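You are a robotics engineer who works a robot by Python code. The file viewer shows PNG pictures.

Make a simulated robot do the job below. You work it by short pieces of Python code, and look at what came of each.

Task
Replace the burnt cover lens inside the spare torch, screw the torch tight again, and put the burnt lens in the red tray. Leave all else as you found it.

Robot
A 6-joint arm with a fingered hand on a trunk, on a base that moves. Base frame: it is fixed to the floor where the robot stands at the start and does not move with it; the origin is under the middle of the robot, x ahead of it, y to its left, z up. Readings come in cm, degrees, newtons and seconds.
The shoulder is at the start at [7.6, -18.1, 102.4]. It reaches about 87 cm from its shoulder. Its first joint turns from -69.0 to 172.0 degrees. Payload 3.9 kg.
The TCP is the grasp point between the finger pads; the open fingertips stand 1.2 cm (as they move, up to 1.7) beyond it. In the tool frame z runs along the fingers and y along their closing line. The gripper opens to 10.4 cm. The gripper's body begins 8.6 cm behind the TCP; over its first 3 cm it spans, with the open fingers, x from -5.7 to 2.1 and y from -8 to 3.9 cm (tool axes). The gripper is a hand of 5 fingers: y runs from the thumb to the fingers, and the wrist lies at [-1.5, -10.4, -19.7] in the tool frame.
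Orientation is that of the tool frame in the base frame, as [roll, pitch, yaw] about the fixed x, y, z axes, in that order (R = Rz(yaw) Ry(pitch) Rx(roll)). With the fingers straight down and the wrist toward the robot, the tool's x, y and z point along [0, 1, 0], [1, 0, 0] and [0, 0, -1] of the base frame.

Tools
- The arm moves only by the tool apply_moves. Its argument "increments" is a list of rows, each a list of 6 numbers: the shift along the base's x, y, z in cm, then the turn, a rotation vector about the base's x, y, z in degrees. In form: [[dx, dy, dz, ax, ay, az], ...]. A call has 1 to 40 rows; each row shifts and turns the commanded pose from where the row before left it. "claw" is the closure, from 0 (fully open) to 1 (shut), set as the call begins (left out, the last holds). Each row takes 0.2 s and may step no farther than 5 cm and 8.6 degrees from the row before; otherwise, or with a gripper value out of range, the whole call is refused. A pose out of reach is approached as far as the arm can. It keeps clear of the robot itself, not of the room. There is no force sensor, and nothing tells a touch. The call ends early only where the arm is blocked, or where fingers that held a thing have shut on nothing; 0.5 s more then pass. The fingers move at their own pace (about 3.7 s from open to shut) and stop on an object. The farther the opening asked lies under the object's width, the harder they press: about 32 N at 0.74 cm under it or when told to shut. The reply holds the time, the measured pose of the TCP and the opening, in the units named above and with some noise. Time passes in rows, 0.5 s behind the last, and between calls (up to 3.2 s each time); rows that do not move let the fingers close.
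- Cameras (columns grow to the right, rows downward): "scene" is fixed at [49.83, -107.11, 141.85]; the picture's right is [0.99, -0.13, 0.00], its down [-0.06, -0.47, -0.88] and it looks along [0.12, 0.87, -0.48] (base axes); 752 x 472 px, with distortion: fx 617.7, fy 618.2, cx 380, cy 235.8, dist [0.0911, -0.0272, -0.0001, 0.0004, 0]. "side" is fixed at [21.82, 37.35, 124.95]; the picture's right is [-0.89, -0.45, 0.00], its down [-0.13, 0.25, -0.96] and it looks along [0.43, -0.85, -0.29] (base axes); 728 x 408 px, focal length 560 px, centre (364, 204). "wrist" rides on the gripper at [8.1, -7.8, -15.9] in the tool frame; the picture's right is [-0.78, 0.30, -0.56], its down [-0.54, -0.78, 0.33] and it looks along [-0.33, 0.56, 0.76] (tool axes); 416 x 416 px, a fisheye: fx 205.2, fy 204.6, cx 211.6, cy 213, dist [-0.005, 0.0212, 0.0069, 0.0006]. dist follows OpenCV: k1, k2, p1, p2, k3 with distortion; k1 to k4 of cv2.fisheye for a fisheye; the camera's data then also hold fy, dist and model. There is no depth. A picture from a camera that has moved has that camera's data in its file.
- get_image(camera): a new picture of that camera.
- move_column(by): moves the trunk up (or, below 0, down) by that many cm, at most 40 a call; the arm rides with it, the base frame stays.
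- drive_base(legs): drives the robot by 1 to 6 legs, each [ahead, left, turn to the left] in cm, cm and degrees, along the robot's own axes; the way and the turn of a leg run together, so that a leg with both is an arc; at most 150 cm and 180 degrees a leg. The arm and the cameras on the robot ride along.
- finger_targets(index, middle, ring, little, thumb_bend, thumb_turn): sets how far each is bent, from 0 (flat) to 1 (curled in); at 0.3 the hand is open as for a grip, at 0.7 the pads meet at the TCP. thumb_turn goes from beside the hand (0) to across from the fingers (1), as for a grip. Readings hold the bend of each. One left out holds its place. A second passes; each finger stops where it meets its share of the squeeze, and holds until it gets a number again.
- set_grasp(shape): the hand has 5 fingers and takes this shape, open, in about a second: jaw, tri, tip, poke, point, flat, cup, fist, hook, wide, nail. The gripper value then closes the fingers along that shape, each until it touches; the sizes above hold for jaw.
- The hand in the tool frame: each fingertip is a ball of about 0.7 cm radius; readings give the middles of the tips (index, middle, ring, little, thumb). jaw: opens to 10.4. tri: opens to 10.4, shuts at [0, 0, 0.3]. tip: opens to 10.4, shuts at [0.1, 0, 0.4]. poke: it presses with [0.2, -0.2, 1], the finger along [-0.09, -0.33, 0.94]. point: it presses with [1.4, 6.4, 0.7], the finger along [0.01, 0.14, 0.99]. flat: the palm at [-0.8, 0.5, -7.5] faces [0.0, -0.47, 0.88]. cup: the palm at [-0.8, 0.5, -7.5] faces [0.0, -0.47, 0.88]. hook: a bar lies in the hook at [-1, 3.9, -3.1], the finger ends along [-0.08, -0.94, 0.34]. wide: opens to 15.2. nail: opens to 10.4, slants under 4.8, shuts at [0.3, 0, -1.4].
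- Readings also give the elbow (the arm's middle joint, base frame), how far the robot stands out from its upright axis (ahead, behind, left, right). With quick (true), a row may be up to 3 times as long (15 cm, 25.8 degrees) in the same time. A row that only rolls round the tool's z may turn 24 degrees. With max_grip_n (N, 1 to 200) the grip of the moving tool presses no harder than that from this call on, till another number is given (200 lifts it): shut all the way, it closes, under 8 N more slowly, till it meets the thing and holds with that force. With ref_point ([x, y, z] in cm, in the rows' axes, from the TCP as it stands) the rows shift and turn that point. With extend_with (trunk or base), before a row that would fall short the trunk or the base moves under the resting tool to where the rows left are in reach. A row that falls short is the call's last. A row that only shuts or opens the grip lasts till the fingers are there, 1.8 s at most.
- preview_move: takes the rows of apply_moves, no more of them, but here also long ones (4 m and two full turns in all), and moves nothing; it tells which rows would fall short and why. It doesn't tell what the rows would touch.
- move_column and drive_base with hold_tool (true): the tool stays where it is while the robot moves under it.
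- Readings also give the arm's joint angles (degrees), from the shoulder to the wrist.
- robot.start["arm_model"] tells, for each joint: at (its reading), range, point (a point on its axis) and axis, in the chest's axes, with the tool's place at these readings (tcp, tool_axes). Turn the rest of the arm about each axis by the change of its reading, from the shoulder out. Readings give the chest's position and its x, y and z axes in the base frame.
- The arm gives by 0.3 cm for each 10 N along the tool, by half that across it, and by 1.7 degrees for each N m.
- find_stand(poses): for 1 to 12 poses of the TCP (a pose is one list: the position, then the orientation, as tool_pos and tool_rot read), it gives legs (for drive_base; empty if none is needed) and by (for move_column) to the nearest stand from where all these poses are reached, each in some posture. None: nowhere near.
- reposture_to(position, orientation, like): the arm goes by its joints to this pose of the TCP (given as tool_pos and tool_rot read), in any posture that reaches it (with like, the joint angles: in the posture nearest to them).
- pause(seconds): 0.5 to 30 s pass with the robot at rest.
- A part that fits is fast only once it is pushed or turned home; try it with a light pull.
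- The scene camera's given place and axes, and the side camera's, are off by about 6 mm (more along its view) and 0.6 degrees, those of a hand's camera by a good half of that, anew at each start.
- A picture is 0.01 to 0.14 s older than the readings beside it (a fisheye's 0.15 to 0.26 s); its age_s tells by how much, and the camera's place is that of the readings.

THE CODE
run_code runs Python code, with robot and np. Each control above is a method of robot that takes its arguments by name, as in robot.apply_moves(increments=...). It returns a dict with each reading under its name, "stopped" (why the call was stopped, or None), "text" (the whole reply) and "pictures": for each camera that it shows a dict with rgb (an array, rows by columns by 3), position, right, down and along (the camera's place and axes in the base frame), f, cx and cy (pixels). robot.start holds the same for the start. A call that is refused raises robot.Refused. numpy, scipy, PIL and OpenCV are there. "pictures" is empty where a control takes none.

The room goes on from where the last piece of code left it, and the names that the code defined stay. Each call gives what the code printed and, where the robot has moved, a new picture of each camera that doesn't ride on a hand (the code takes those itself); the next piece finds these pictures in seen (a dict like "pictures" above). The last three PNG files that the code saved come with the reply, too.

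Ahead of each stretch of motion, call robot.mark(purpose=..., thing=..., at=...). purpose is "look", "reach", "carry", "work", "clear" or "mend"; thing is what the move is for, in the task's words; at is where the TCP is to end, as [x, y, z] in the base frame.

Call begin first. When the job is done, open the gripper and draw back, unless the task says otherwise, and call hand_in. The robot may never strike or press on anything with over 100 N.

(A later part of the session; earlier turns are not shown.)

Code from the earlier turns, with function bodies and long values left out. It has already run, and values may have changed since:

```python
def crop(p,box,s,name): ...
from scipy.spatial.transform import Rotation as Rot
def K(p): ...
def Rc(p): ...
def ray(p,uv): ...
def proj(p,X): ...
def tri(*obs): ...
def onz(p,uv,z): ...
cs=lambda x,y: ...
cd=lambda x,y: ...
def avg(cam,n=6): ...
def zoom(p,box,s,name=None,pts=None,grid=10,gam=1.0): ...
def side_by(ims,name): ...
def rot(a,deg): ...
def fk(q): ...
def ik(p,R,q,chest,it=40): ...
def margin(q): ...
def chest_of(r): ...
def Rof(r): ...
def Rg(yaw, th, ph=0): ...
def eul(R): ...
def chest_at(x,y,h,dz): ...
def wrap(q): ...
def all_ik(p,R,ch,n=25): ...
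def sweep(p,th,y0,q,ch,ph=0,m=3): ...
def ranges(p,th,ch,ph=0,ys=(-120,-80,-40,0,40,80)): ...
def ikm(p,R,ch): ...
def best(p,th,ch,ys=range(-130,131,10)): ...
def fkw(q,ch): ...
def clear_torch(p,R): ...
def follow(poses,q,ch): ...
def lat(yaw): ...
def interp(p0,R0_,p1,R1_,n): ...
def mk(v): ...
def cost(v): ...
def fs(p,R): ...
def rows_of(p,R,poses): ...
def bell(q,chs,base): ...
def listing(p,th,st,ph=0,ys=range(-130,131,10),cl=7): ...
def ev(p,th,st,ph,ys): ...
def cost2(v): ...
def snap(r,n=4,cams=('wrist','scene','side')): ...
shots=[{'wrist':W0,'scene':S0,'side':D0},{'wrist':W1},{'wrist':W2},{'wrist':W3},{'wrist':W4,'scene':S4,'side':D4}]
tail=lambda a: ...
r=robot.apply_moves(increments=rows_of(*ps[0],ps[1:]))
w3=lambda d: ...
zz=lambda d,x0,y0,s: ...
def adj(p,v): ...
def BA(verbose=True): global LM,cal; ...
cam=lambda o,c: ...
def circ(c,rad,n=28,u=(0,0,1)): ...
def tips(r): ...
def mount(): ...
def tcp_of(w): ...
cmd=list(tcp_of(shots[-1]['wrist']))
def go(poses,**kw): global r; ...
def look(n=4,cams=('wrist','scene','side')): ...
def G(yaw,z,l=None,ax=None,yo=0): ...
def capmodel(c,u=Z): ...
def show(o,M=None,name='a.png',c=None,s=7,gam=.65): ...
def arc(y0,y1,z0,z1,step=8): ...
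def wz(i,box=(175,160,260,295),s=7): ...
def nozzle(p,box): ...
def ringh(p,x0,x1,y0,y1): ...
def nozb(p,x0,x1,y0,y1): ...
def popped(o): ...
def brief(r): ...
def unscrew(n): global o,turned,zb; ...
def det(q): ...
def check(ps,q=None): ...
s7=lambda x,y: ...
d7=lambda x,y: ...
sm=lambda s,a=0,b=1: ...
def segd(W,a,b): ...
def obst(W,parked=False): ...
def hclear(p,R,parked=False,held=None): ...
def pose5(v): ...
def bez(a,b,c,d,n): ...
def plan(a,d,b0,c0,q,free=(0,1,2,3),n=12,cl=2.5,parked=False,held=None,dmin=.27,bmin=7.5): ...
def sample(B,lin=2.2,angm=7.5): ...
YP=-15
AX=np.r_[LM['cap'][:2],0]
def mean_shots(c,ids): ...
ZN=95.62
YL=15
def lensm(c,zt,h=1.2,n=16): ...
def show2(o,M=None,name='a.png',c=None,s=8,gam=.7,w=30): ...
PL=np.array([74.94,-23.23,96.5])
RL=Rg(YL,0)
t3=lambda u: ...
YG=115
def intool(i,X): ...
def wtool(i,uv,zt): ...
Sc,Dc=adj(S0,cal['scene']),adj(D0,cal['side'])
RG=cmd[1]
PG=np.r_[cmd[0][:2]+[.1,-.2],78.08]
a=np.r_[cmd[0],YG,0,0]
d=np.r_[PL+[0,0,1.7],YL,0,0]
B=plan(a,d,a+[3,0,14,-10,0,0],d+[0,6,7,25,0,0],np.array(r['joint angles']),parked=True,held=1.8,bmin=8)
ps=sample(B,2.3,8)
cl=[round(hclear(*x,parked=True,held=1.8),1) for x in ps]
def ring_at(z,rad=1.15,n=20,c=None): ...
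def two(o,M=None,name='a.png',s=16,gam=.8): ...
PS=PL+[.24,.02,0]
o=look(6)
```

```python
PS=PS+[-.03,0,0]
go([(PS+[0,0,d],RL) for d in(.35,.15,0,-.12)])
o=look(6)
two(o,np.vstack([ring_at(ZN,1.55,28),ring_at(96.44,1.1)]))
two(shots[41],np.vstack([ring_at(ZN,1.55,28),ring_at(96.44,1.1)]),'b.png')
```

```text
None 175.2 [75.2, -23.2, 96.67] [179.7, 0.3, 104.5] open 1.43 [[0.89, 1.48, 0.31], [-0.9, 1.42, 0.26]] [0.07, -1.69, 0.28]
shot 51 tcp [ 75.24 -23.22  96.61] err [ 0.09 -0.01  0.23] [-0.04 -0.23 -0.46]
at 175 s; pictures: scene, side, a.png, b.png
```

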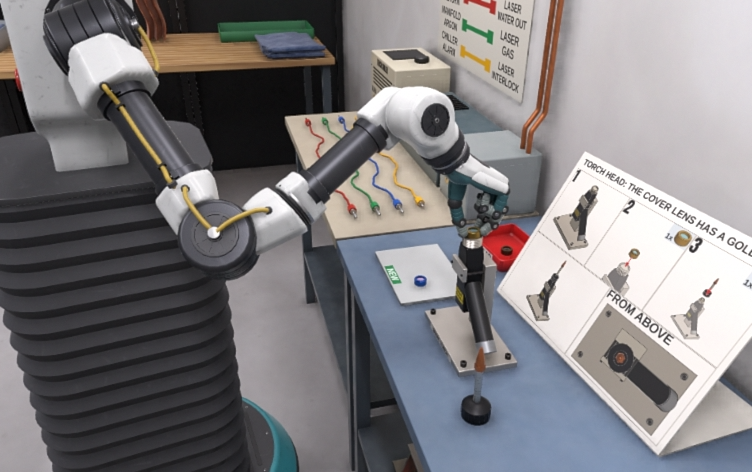

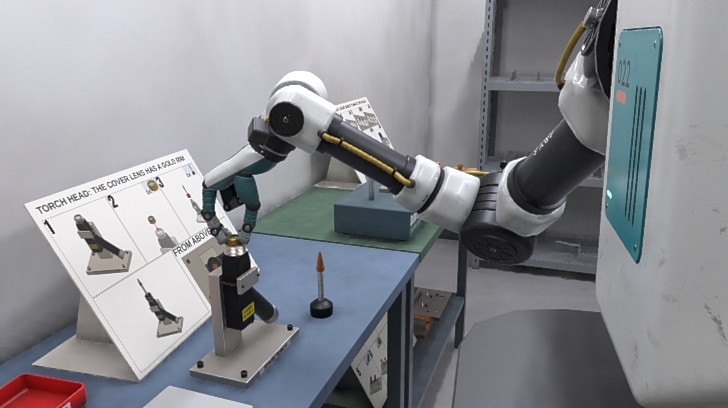

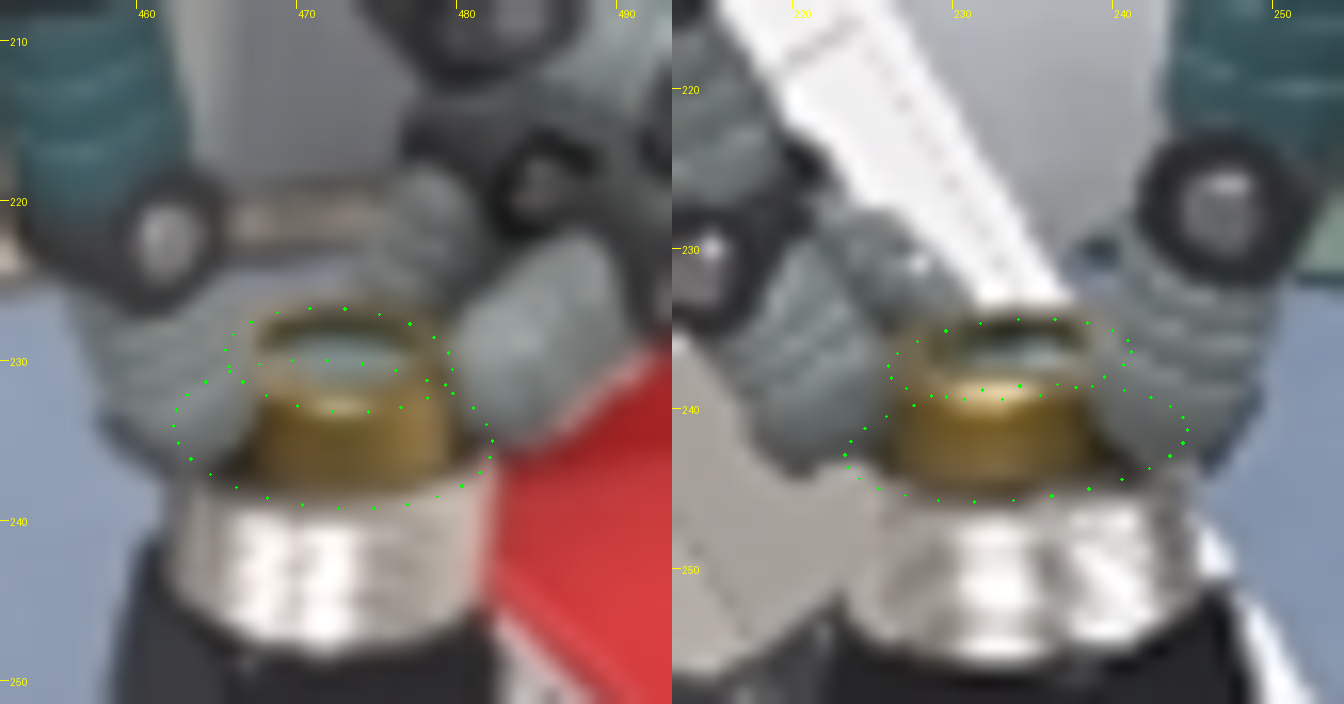

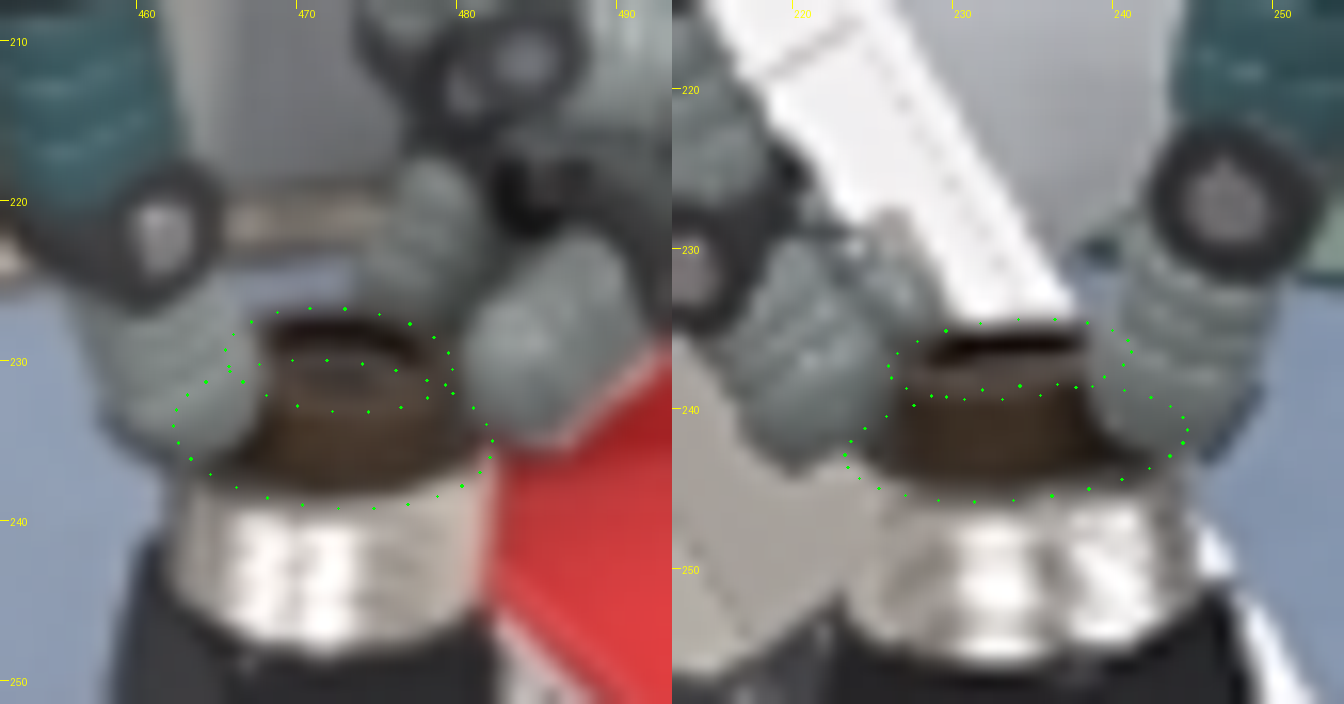

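```python
robot.mark(purpose='clear',thing='new cover lens with the gold rim',at=[float(v) for v in PS+[0,0,2.7]])
go([tuple(cmd)],claw=.68)
go([(PS+[0,0,d],RL) for d in(.4,1.4,2.7)],claw=.45)
o=look(6)
M=np.vstack([ring_at(ZN,1.55,28),ring_at(96.44,1.1)])
two(o,M);two(shots[39],M,'b.png')
c=np.array([72.0,-41.85,77.1])
show(o,capmodel(c),'c.png',c=c+[0,0,5])
```

```text
None 176.5 [75.27, -23.24, 96.53] [179.8, 0.3, 104.5] open 3.29 [[0.82, 2.43, 0.45], [-0.97, 2.41, 0.42]] [0.01, -2.48, 0.27]
None 177.5 [75.26, -23.26, 99.33] [179.8, 0.2, 104.5] open 5.58 [[0.82, 3.58, 0.43], [-0.94, 3.48, 0.42]] [0.04, -3.78, 0.27]
shot 52 tcp [ 75.17 -23.18  99.43] err [0.02 0.03 0.23] [-0.11 -0.17 -0.43]
at 178 s; pictures: scene, side, a.png, b.png, c.png
```

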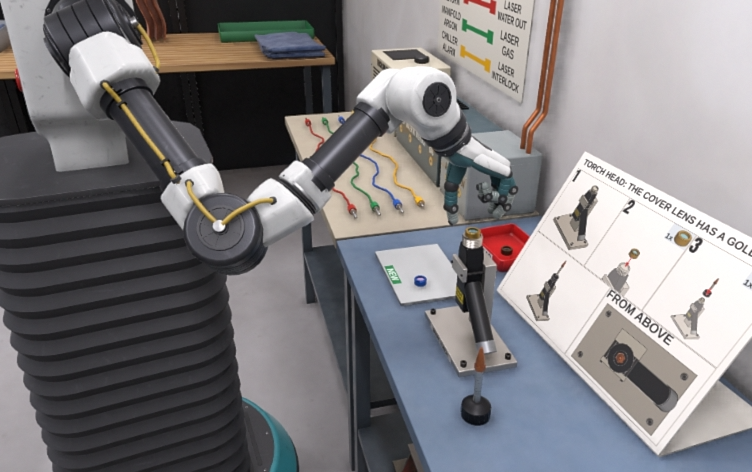

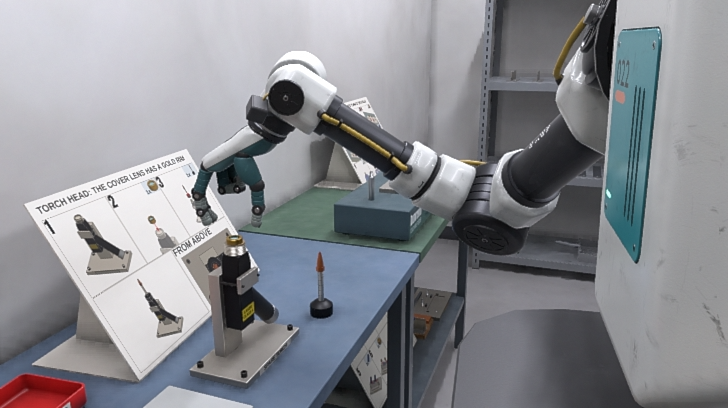

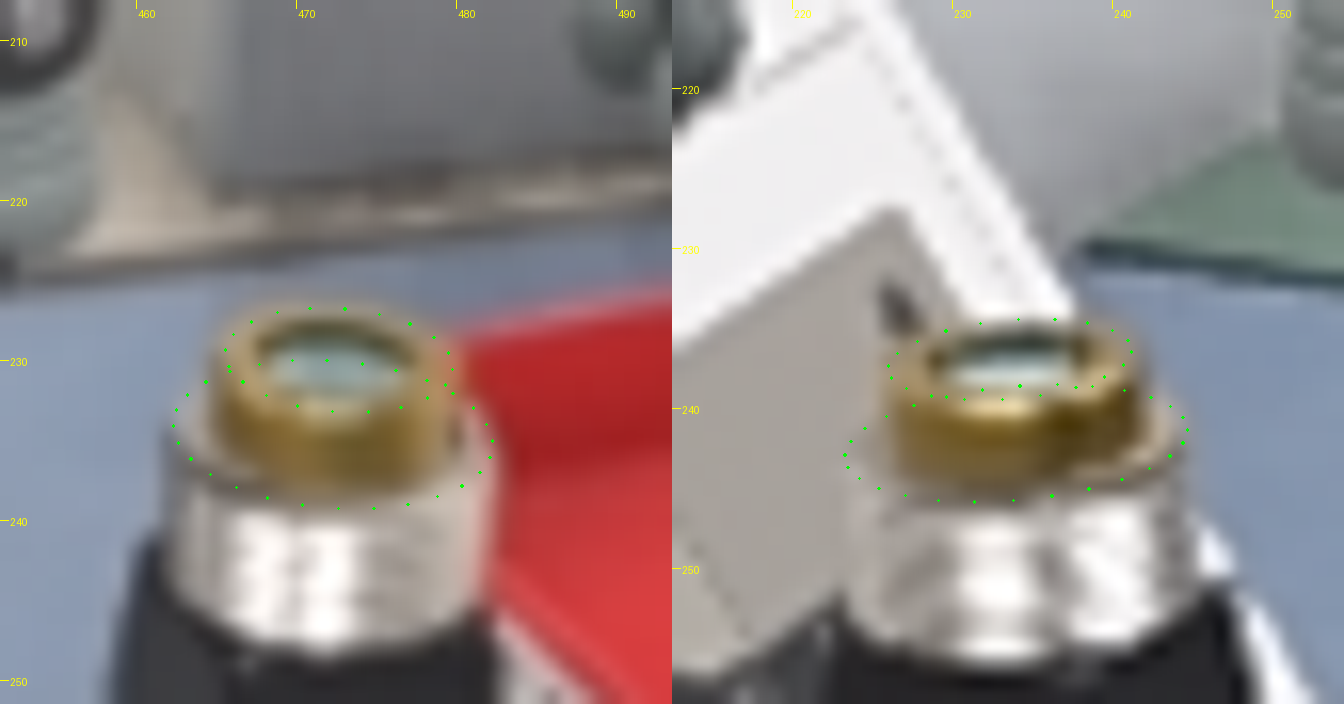

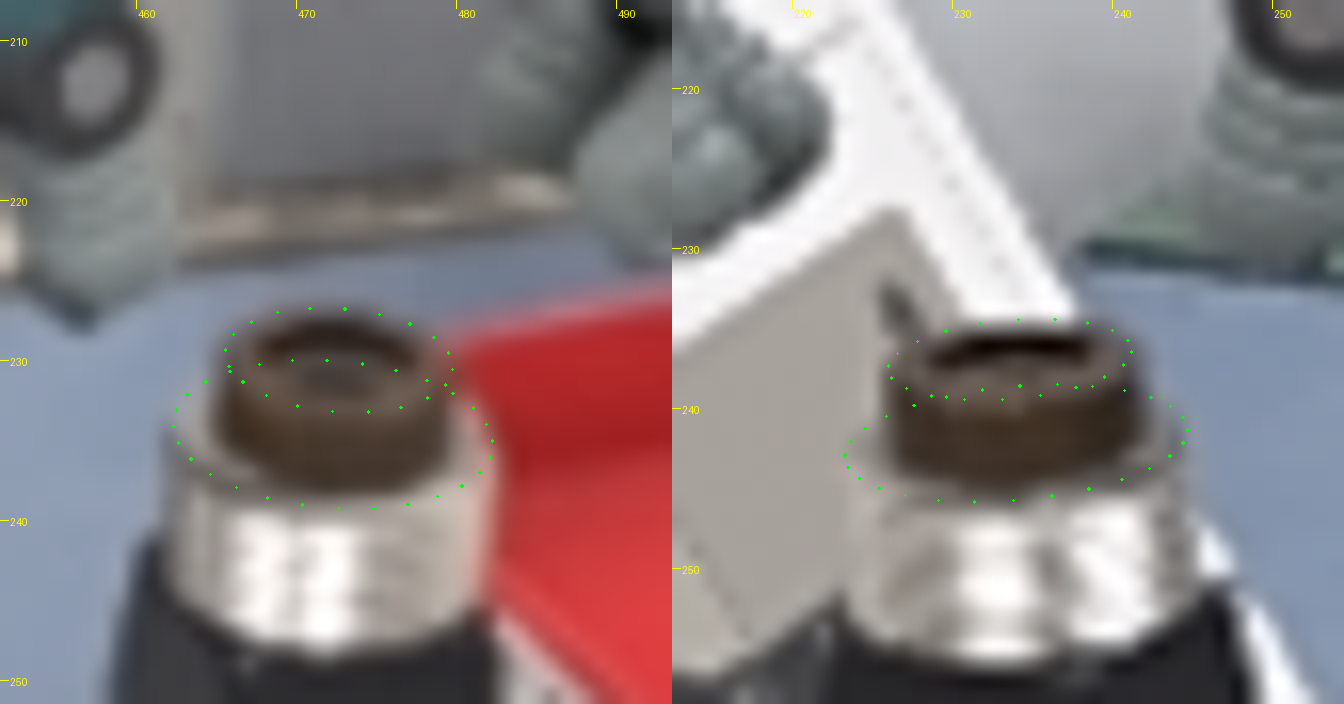

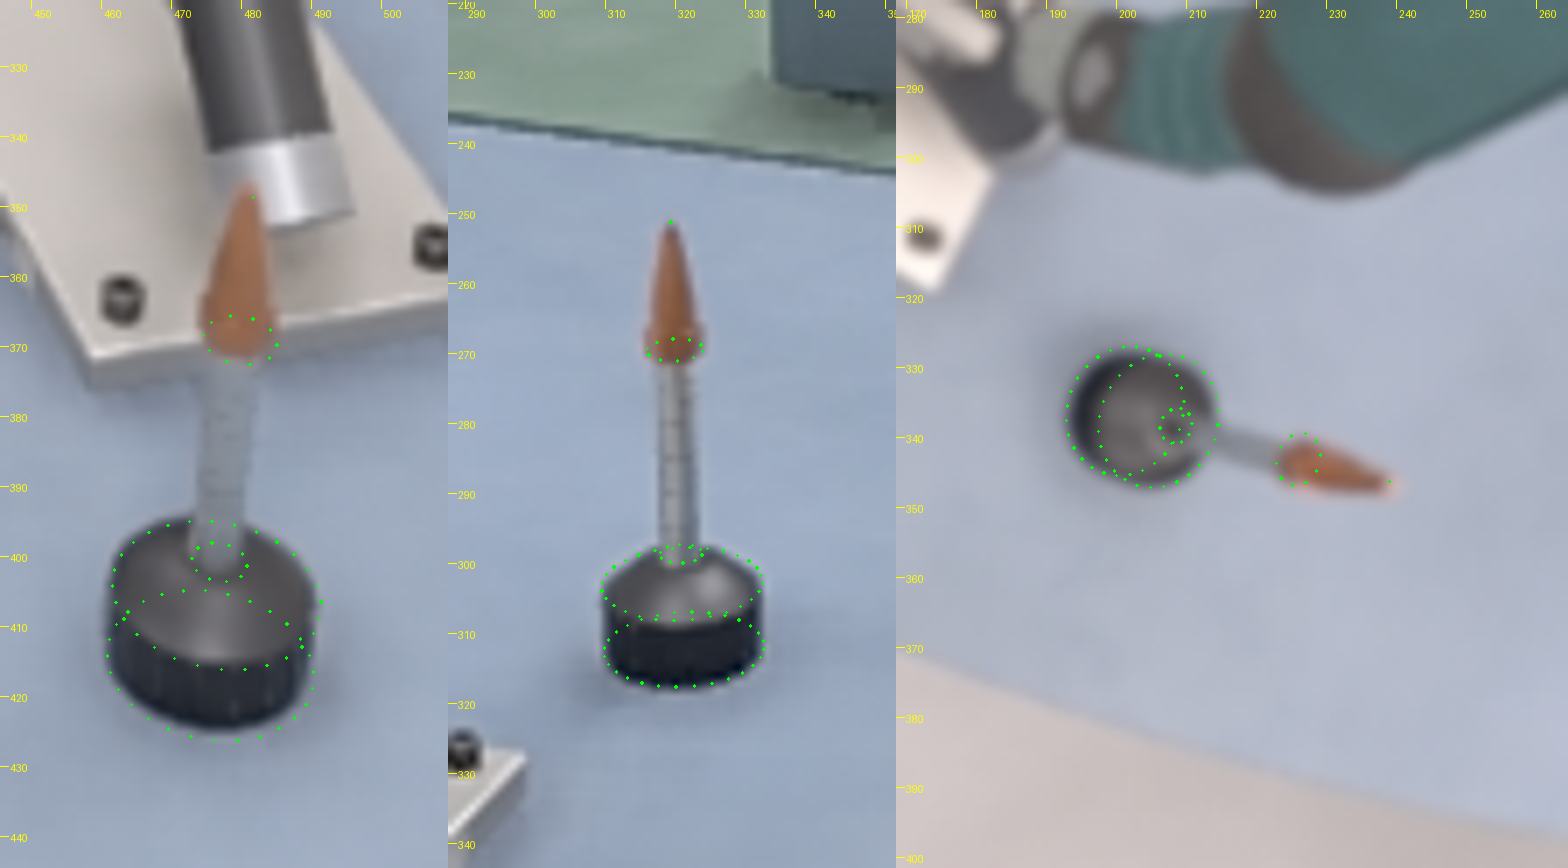

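```python
PARK=np.array([71.97,-41.86]);ch=chest_of(r)
down=[G(YP+dy,z,ax=PARK) for dy,z in((21,89.5),(15,87),(9,84.5),(4,82),(1,80),(0,78.6),(0,77.8),(0,77.45))]
a=np.r_[cmd[0],YL,0];d=np.r_[down[0][0],YP+21,25]
ps=sample((a,np.array([75.53,-28.14,102.5,29.6,3]),d+[0,0,10,25,-3],d),2.5)+down[1:]
Q=follow(ps,np.array(r['joint angles']),ch);print(max(det(q) for q in Q),[round(hclear(*x,parked=True),1) for x in ps])
robot.mark(purpose='reach',thing='nozzle cap of the spare torch',at=[float(v) for v in ps[-1][0]])
go(ps)
o=look()
side_by([wz(38),wz(-1),wz(37)],'a.png')
```

```text
-0.35847383701729757 [np.float64(2.5), np.float64(3.1), np.float64(4.0), np.float64(5.2), np.float64(6.6), np.float64(8.1), np.float64(8.5), np.float64(7.0), np.float64(5.4), np.float64(3.9), np.float64(2.5), np.float64(1.5), np.float64(1.3), np.float64(1.3), np.float64(1.3), np.float64(0.6), np.float64(0.0), np.float64(-0.1), np.float64(-0.1)]
None 181.7 [71.92, -42.05, 77.57] [-179.9, -24.8, 74.7] open 5.6 [[0.82, 3.58, 0.43], [-0.94, 3.48, 0.42]] [0.04, -3.78, 0.27]
shot 53 tcp [ 72.   -41.86  77.64] err [0.06 0.11 0.19] [-0.07  0.26 -0.15]
at 182 s; pictures: scene, side, a.png
```

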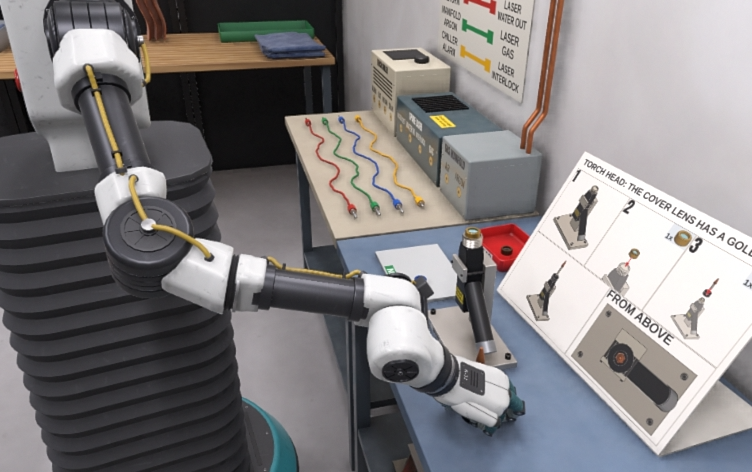

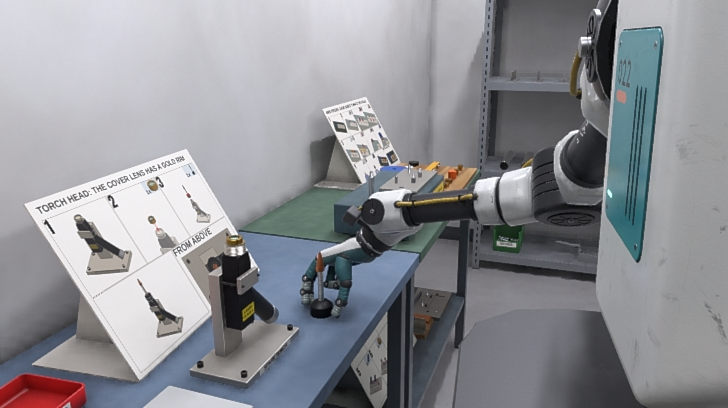

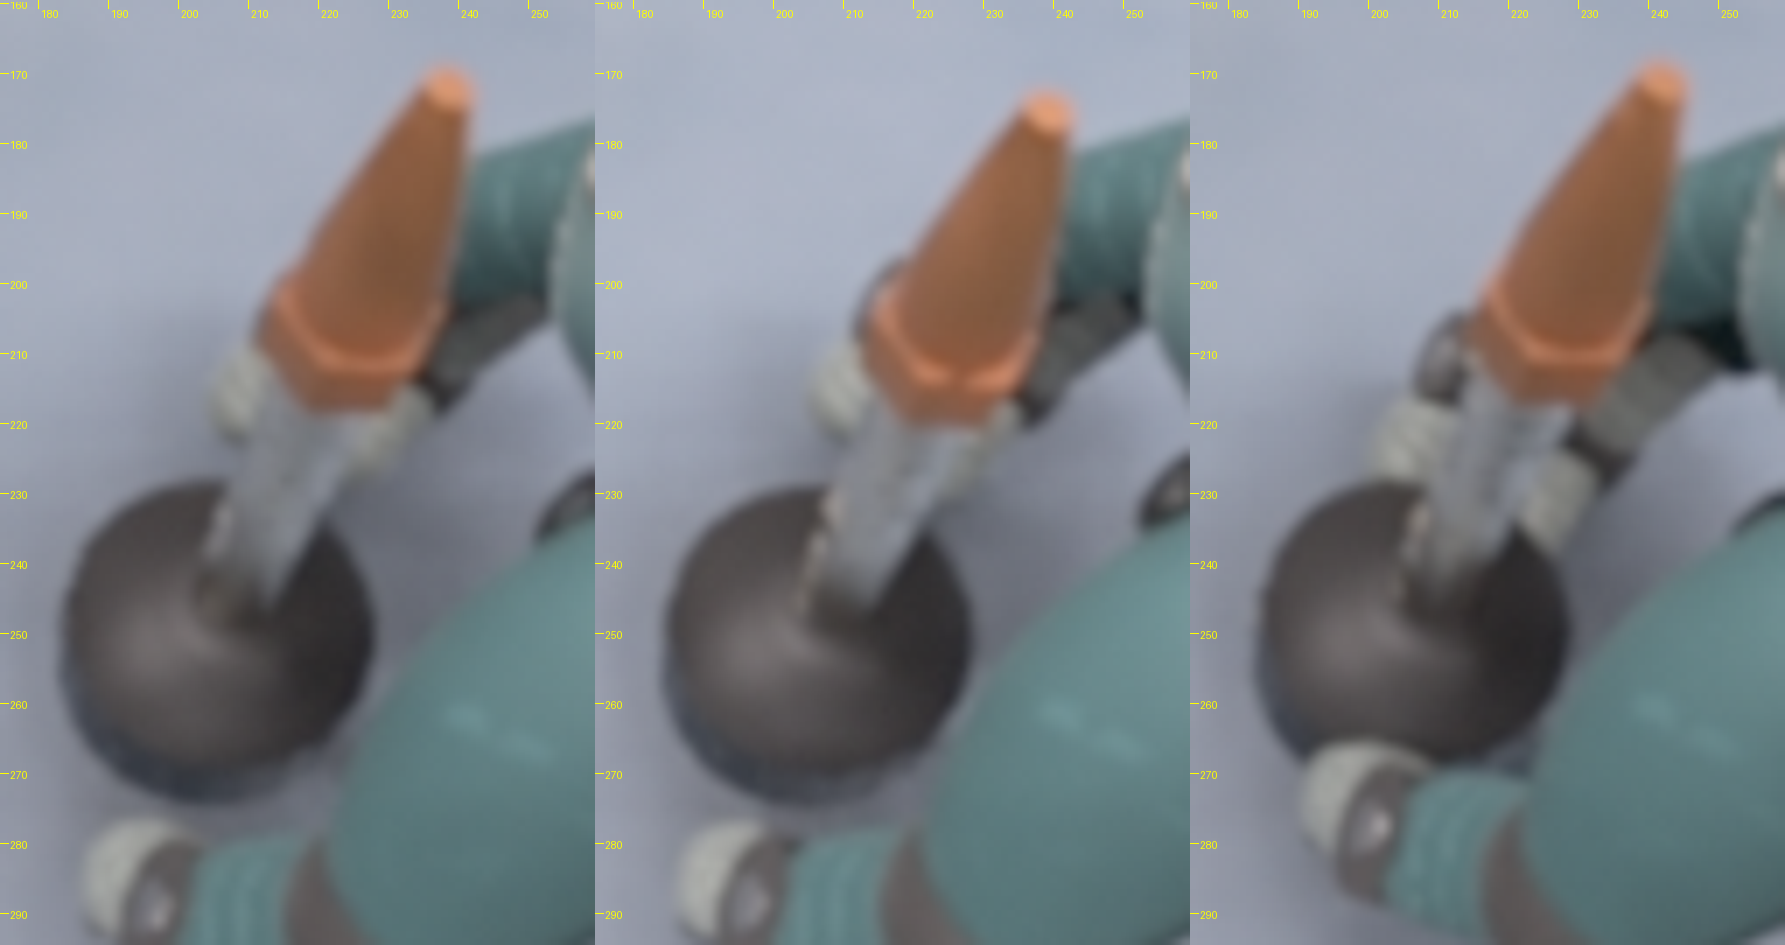

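```python
go([tuple(cmd)],claw=1,max_grip_n=25)
robot.mark(purpose='carry',thing='nozzle cap of the spare torch',at=[float(v) for v in G(55,96.9)[0]])
go([G(YP,z,ax=PARK) for z in(78,79)])
o=look()
side_by([wz(-2),wz(-1),wz(35)],'a.png')
AX=np.array([75.11,-23.2,0])
a=np.r_[cmd[0],YP,25];d=np.r_[G(55,100.4)[0],55,25]
ps=sample((a,a+[0,-.15,8.5,15,0],np.array([75.28,-32,106,38,25]),d))+[G(55,99.3),G(55,98.7)]
Q=follow(ps,np.array(r['joint angles']),ch);print(max(det(q) for q in Q),min(margin(q) for q in Q),[round(hclear(*x,held=2.4),1) for x in ps])
nz=nozzle(o['wrist'],(205,160,255,225));print(nz,nozzle(shots[35]['wrist'],(205,160,255,225)))
if np.abs(nz-nozzle(shots[35]['wrist'],(205,160,255,225))).max()<6 and r['opening']>2.7:
    go(ps)
    o=look(6)
    c=AX+[0,0,98.25]
    show(o,capmodel(c),'b.png',c=c+[0,0,3.5])
    two(o,np.vstack([capmodel(c),ring_at(ZN,1.55,28)]),'c.png')
```

```text
None 183.4 [71.91, -42.05, 77.55] [-179.9, -24.8, 74.7] open 3.35 [[0.76, 2.43, 0.4], [-0.99, 2.24, 0.28]] [-0.03, -2.42, 0.17]
None 184.2 [72.01, -42.18, 79.16] [-179.9, -24.8, 74.7] open 3.15 [[0.8, 2.42, 0.39], [-0.99, 2.24, 0.28]] [-0.06, -2.53, 0.24]
shot 54 tcp [ 71.91 -42.11  79.12] err [-0.03 -0.14  0.12] [-0.18  0.22 -0.27]
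-0.3844121185565355 6.279612060960147 [np.float64(4.6), np.float64(4.5), np.float64(4.7), np.float64(5.2), np.float64(5.8), np.float64(6.4), np.float64(6.9), np.float64(7.4), np.float64(7.7), np.float64(7.3), np.float64(6.3), np.float64(5.4), np.float64(4.8), np.float64(4.1), np.float64(3.3), np.float64(2.5), np.float64(1.6), np.float64(0.5), np.float64(-0.6), np.float64(-1.2)]
[233.4  197.35] [232.61 197.25]
None 189.0 [75.3, -23.3, 98.9] [-179.9, -25.2, 144.6] open 3.16 [[0.88, 2.39, 0.36], [-0.88, 2.34, 0.41]] [0.01, -2.45, 0.23]
shot 55 tcp [ 75.17 -23.31  98.89] err [-0.04 -0.04  0.19] [ 0.04  0.22 -0.35]
at 189 s; pictures: scene, side, a.png, b.png, c.png
```

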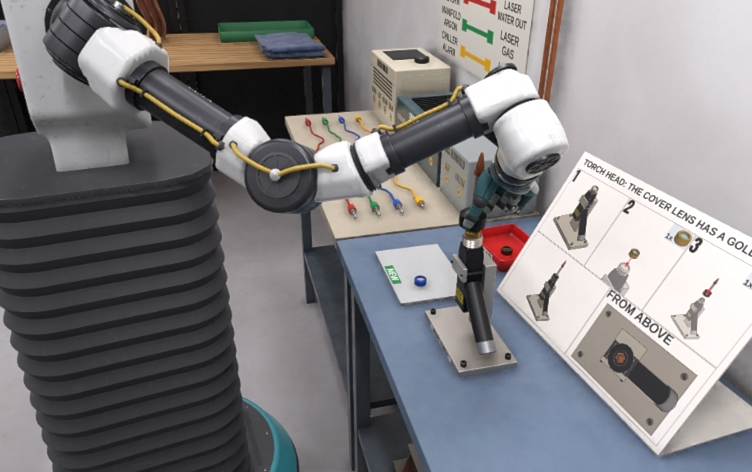

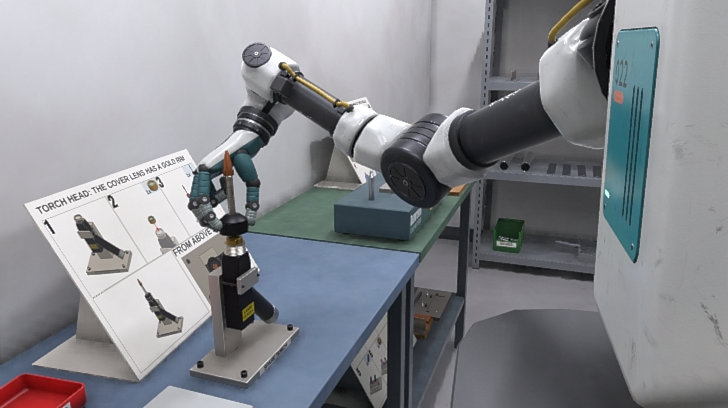

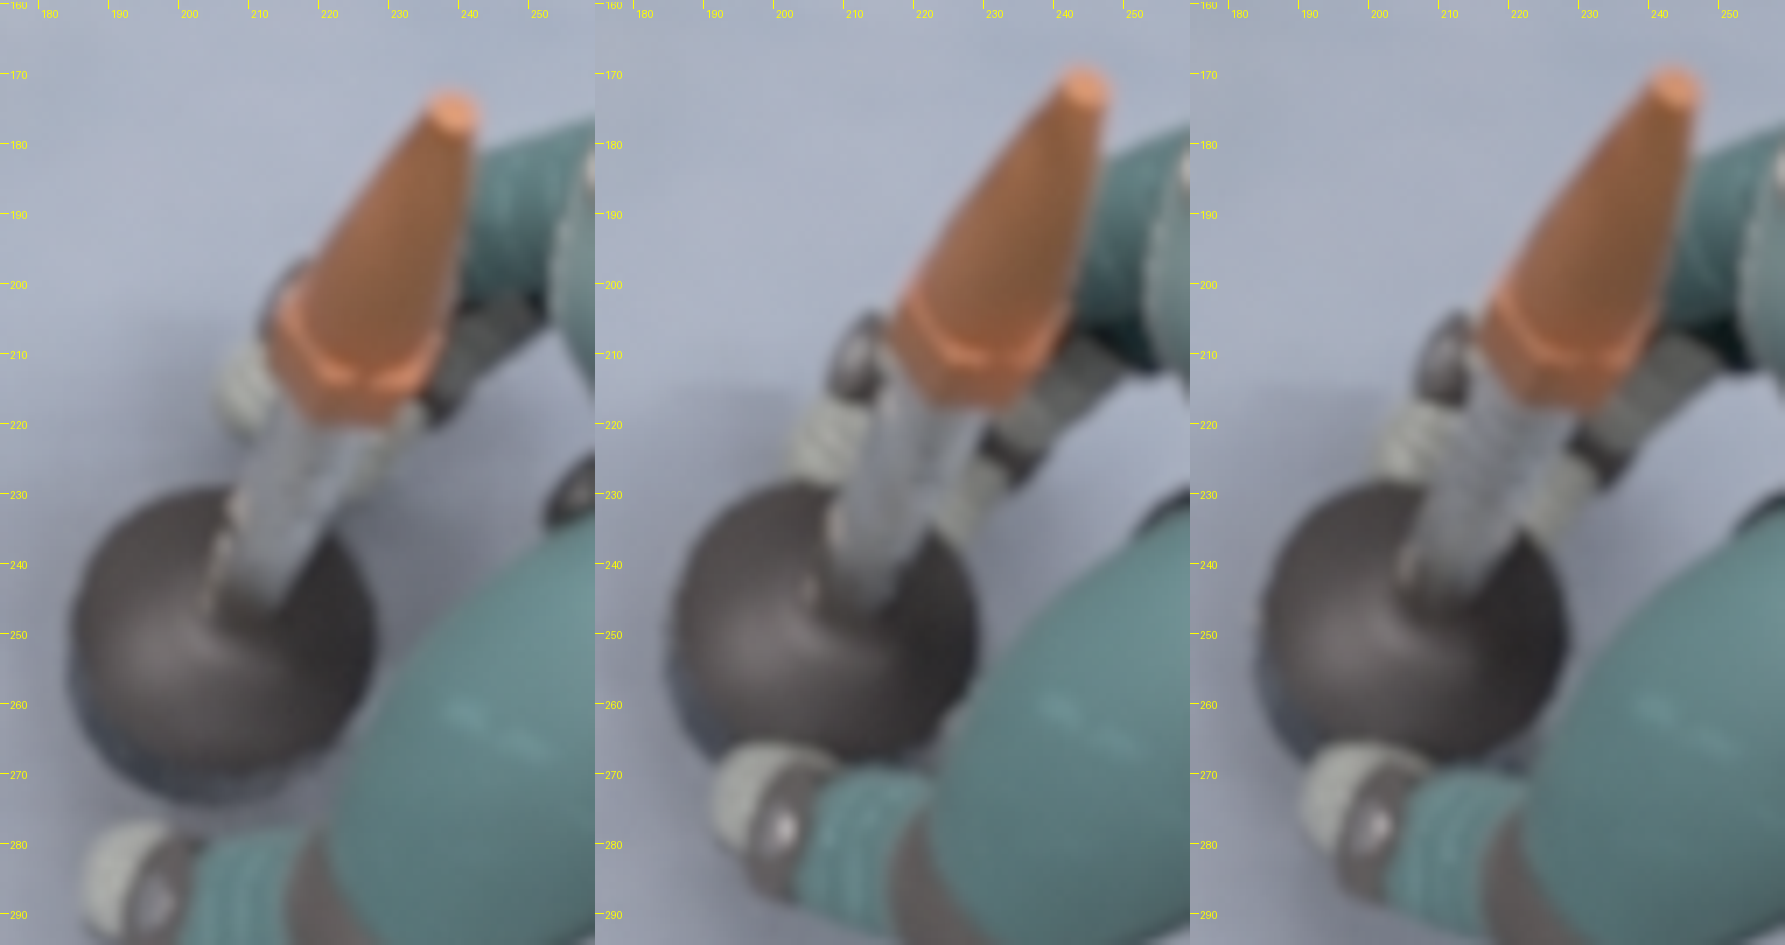

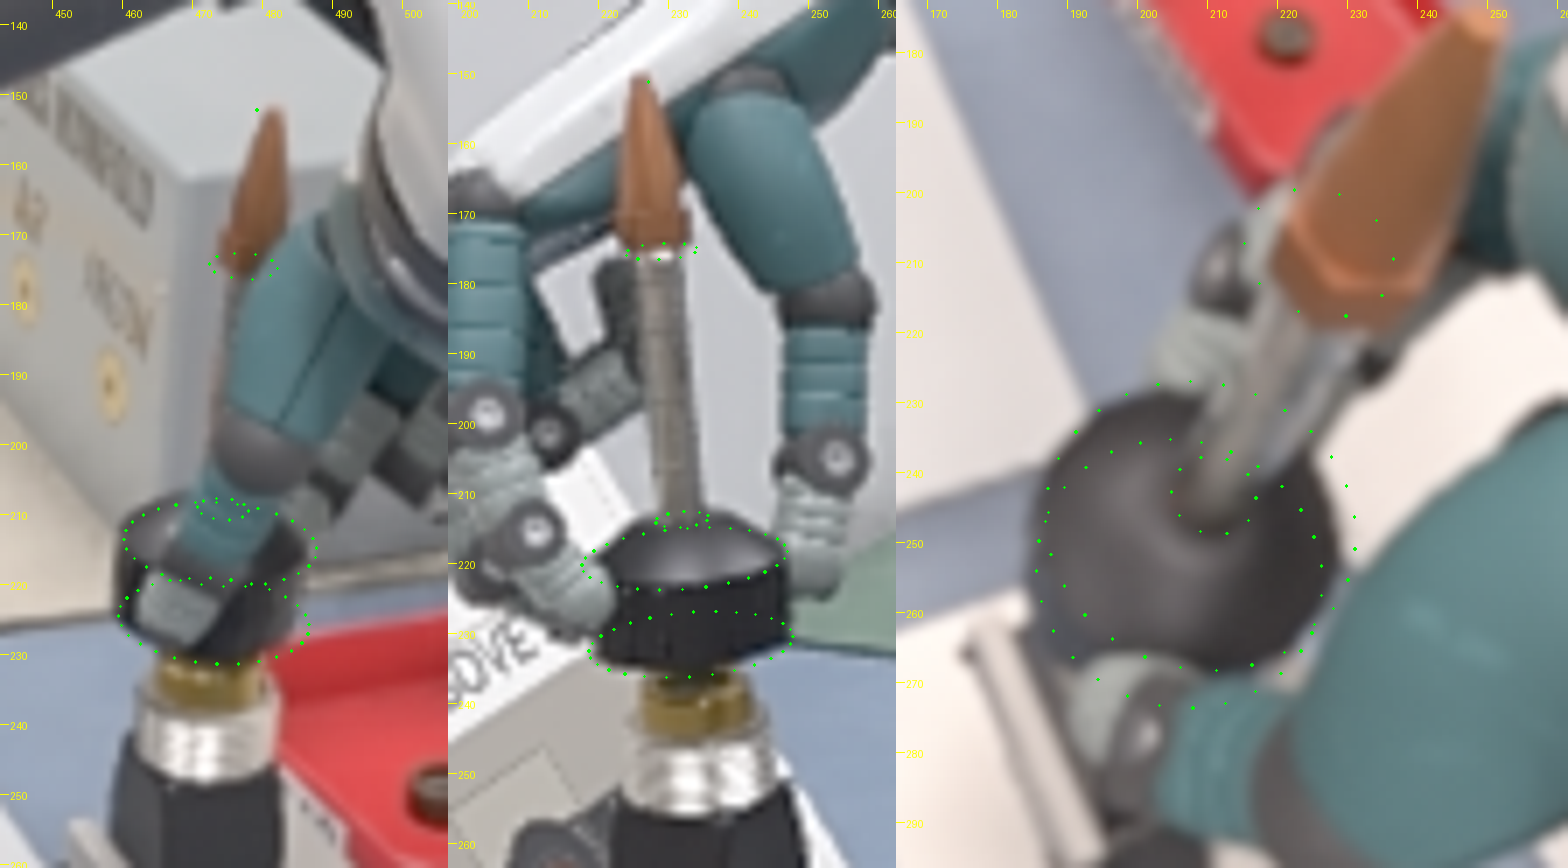

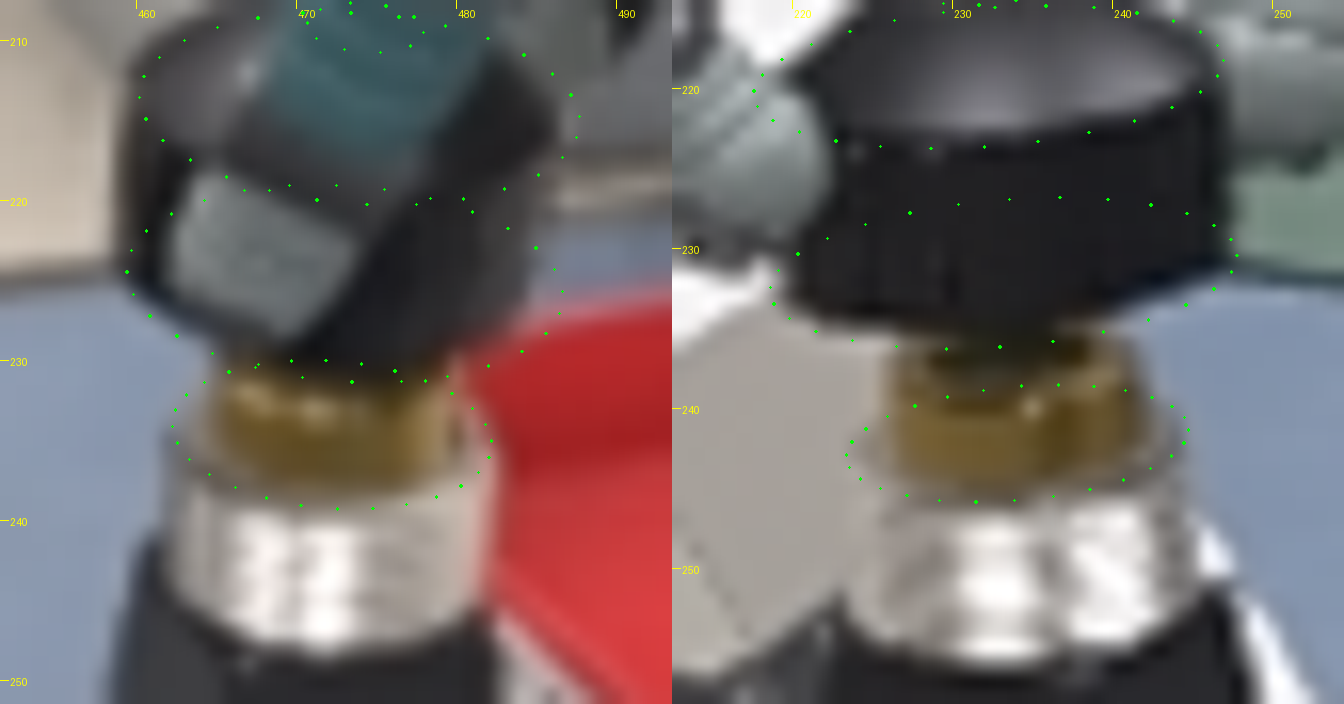

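```python
dR=Rot.from_rotvec(np.radians([-1.1,-2.1,0])).as_matrix()
RC=dR@cmd[1];PC=np.r_[cmd[0][:2]+[.08,-.08],0]
go([(PC+[0,0,98.2],RC),(PC+[0,0,97.7],RC),(PC+[0,0,97.3],RC)])
o=look(6)
c=AX+[0,0,96.97]
show(o,capmodel(c),'a.png',c=c+[0,0,3.5])
two(o,np.vstack([capmodel(c)]),'b.png')
two(shots[32],np.vstack([capmodel(AX+[0,0,96.27])]),'c.png')
```

```text
None 189.9 [75.28, -23.45, 97.51] [179.8, -22.6, 144.6] open 3.16 [[0.88, 2.39, 0.36], [-0.88, 2.34, 0.41]] [0.01, -2.45, 0.23]
shot 56 tcp [ 75.34 -23.36  97.51] err [ 0.05 -0.01  0.21] [-0.13  0.12 -0.34]
at 190 s; pictures: scene, side, a.png, b.png, c.png
```

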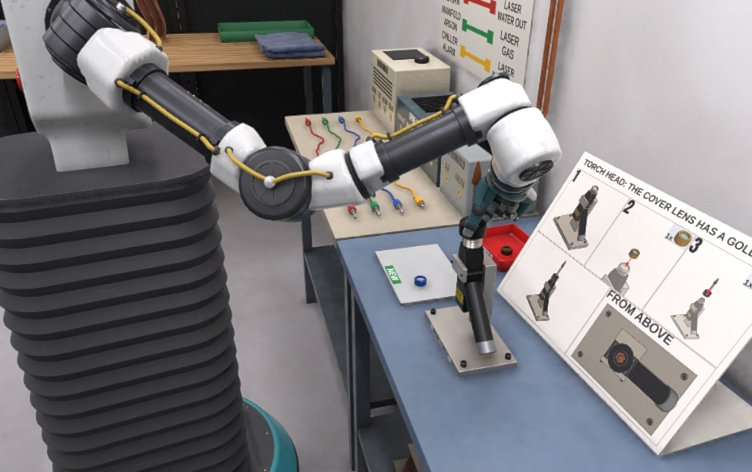

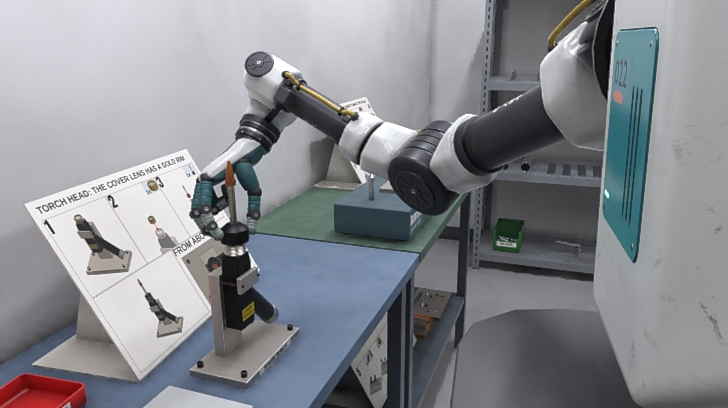

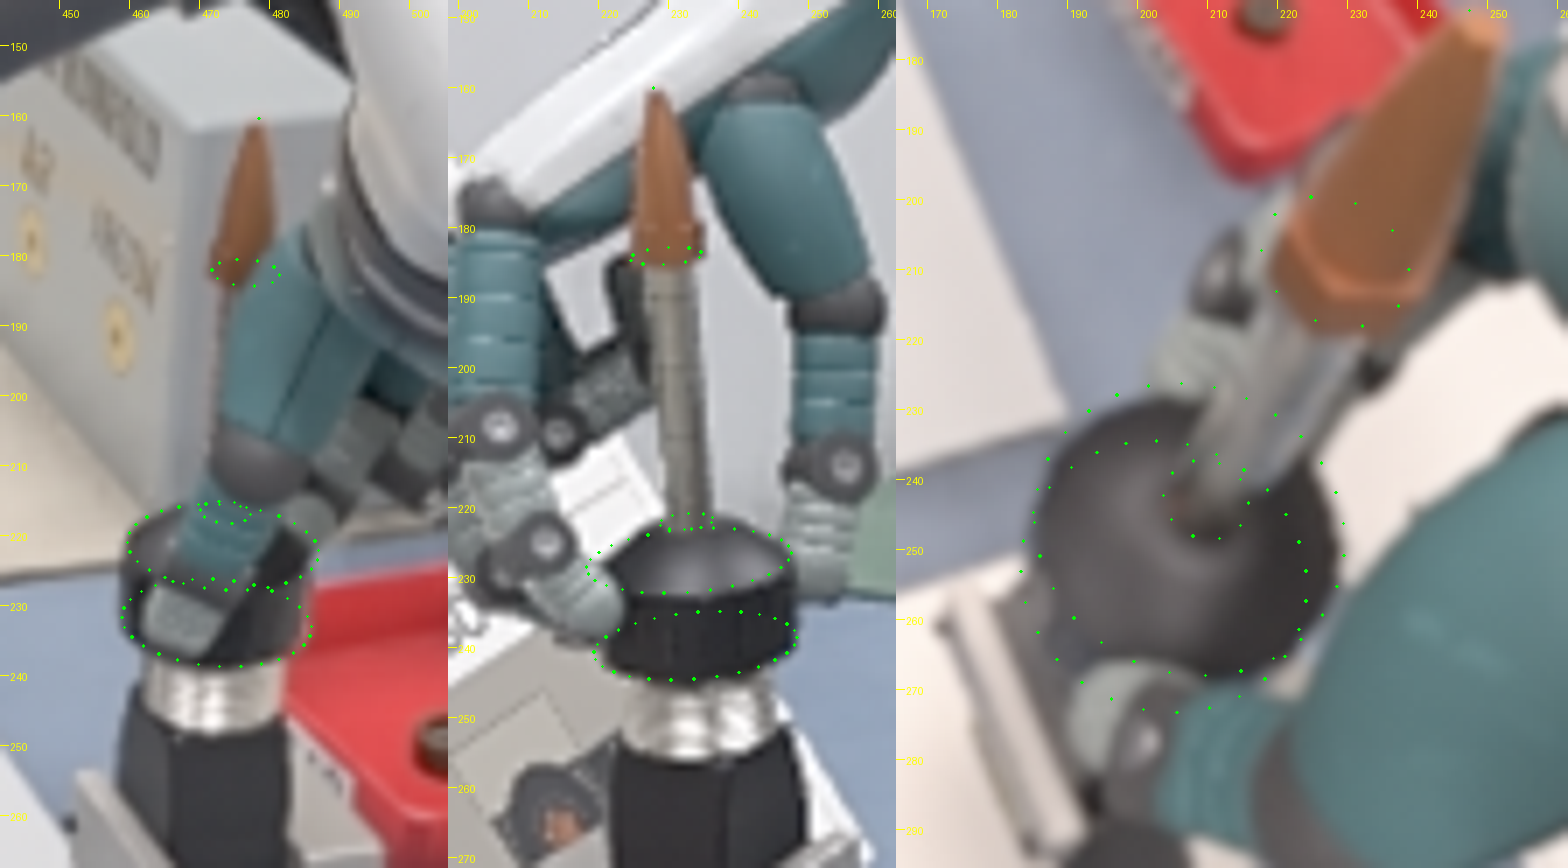

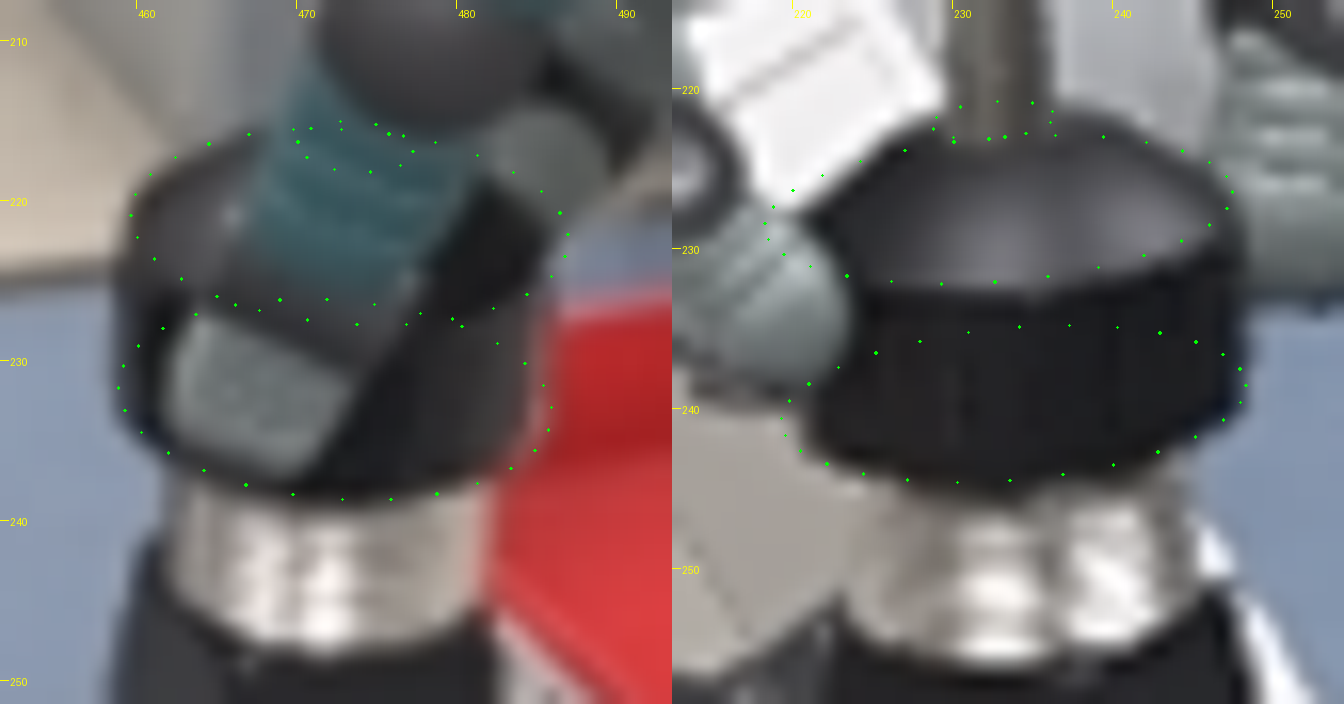

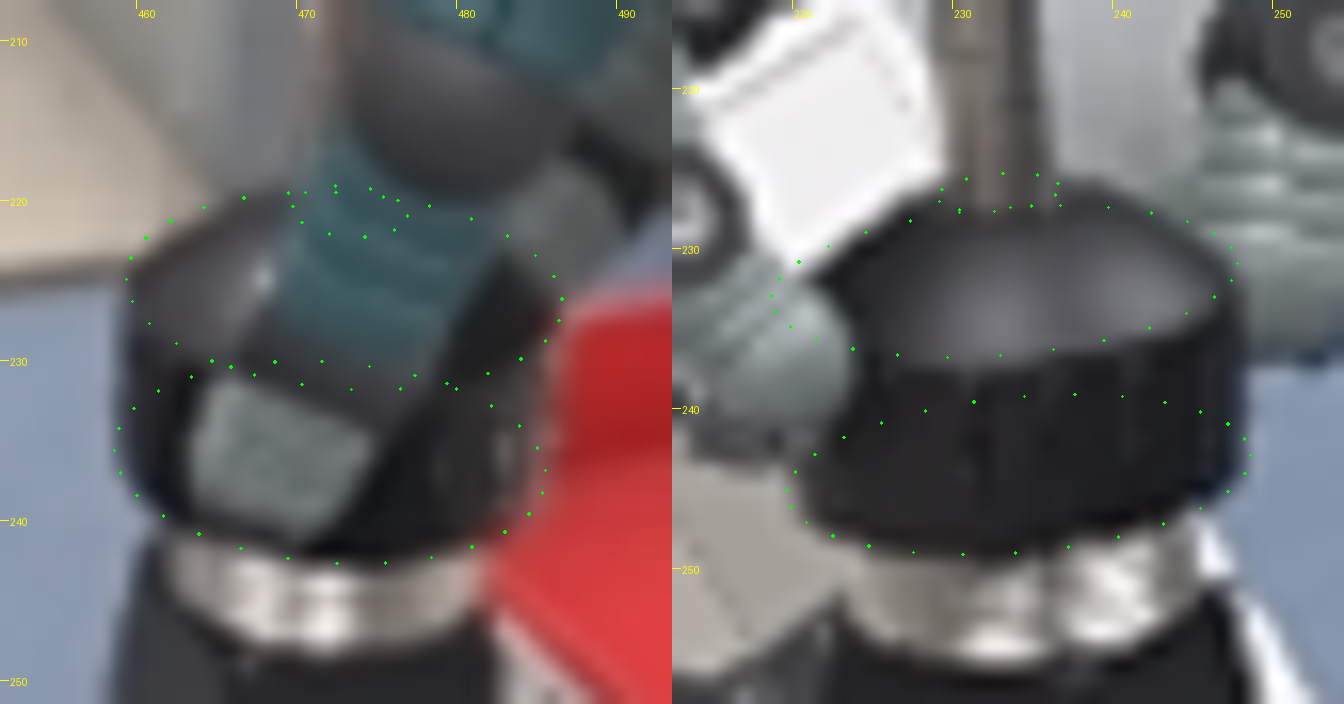

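```python
PC=PC+[.07,.03,0]
go([(PC+[0,0,z],RC) for z in(97.1,96.9,96.7,96.52)])
o=look(6)
print(ringh(o['side'],227,241,243,262),ringh(shots[32]['side'],227,241,243,262))
c=AX+[0,0,96.27]
show(o,capmodel(c),'a.png',c=c+[0,0,3.5])
two(o,np.vstack([capmodel(c)]),'b.png')
```

```text
None 191.1 [75.41, -23.49, 96.65] [179.8, -22.5, 144.6] open 3.16 [[0.88, 2.39, 0.36], [-0.88, 2.34, 0.41]] [0.01, -2.45, 0.23]
shot 57 tcp [ 75.27 -23.33  96.73] err [-0.09 -0.01  0.21] [-0.03  0.02 -0.35]
[249.54 255.54] [249.63 255.54]
at 191 s; pictures: scene, side, a.png, b.png
```

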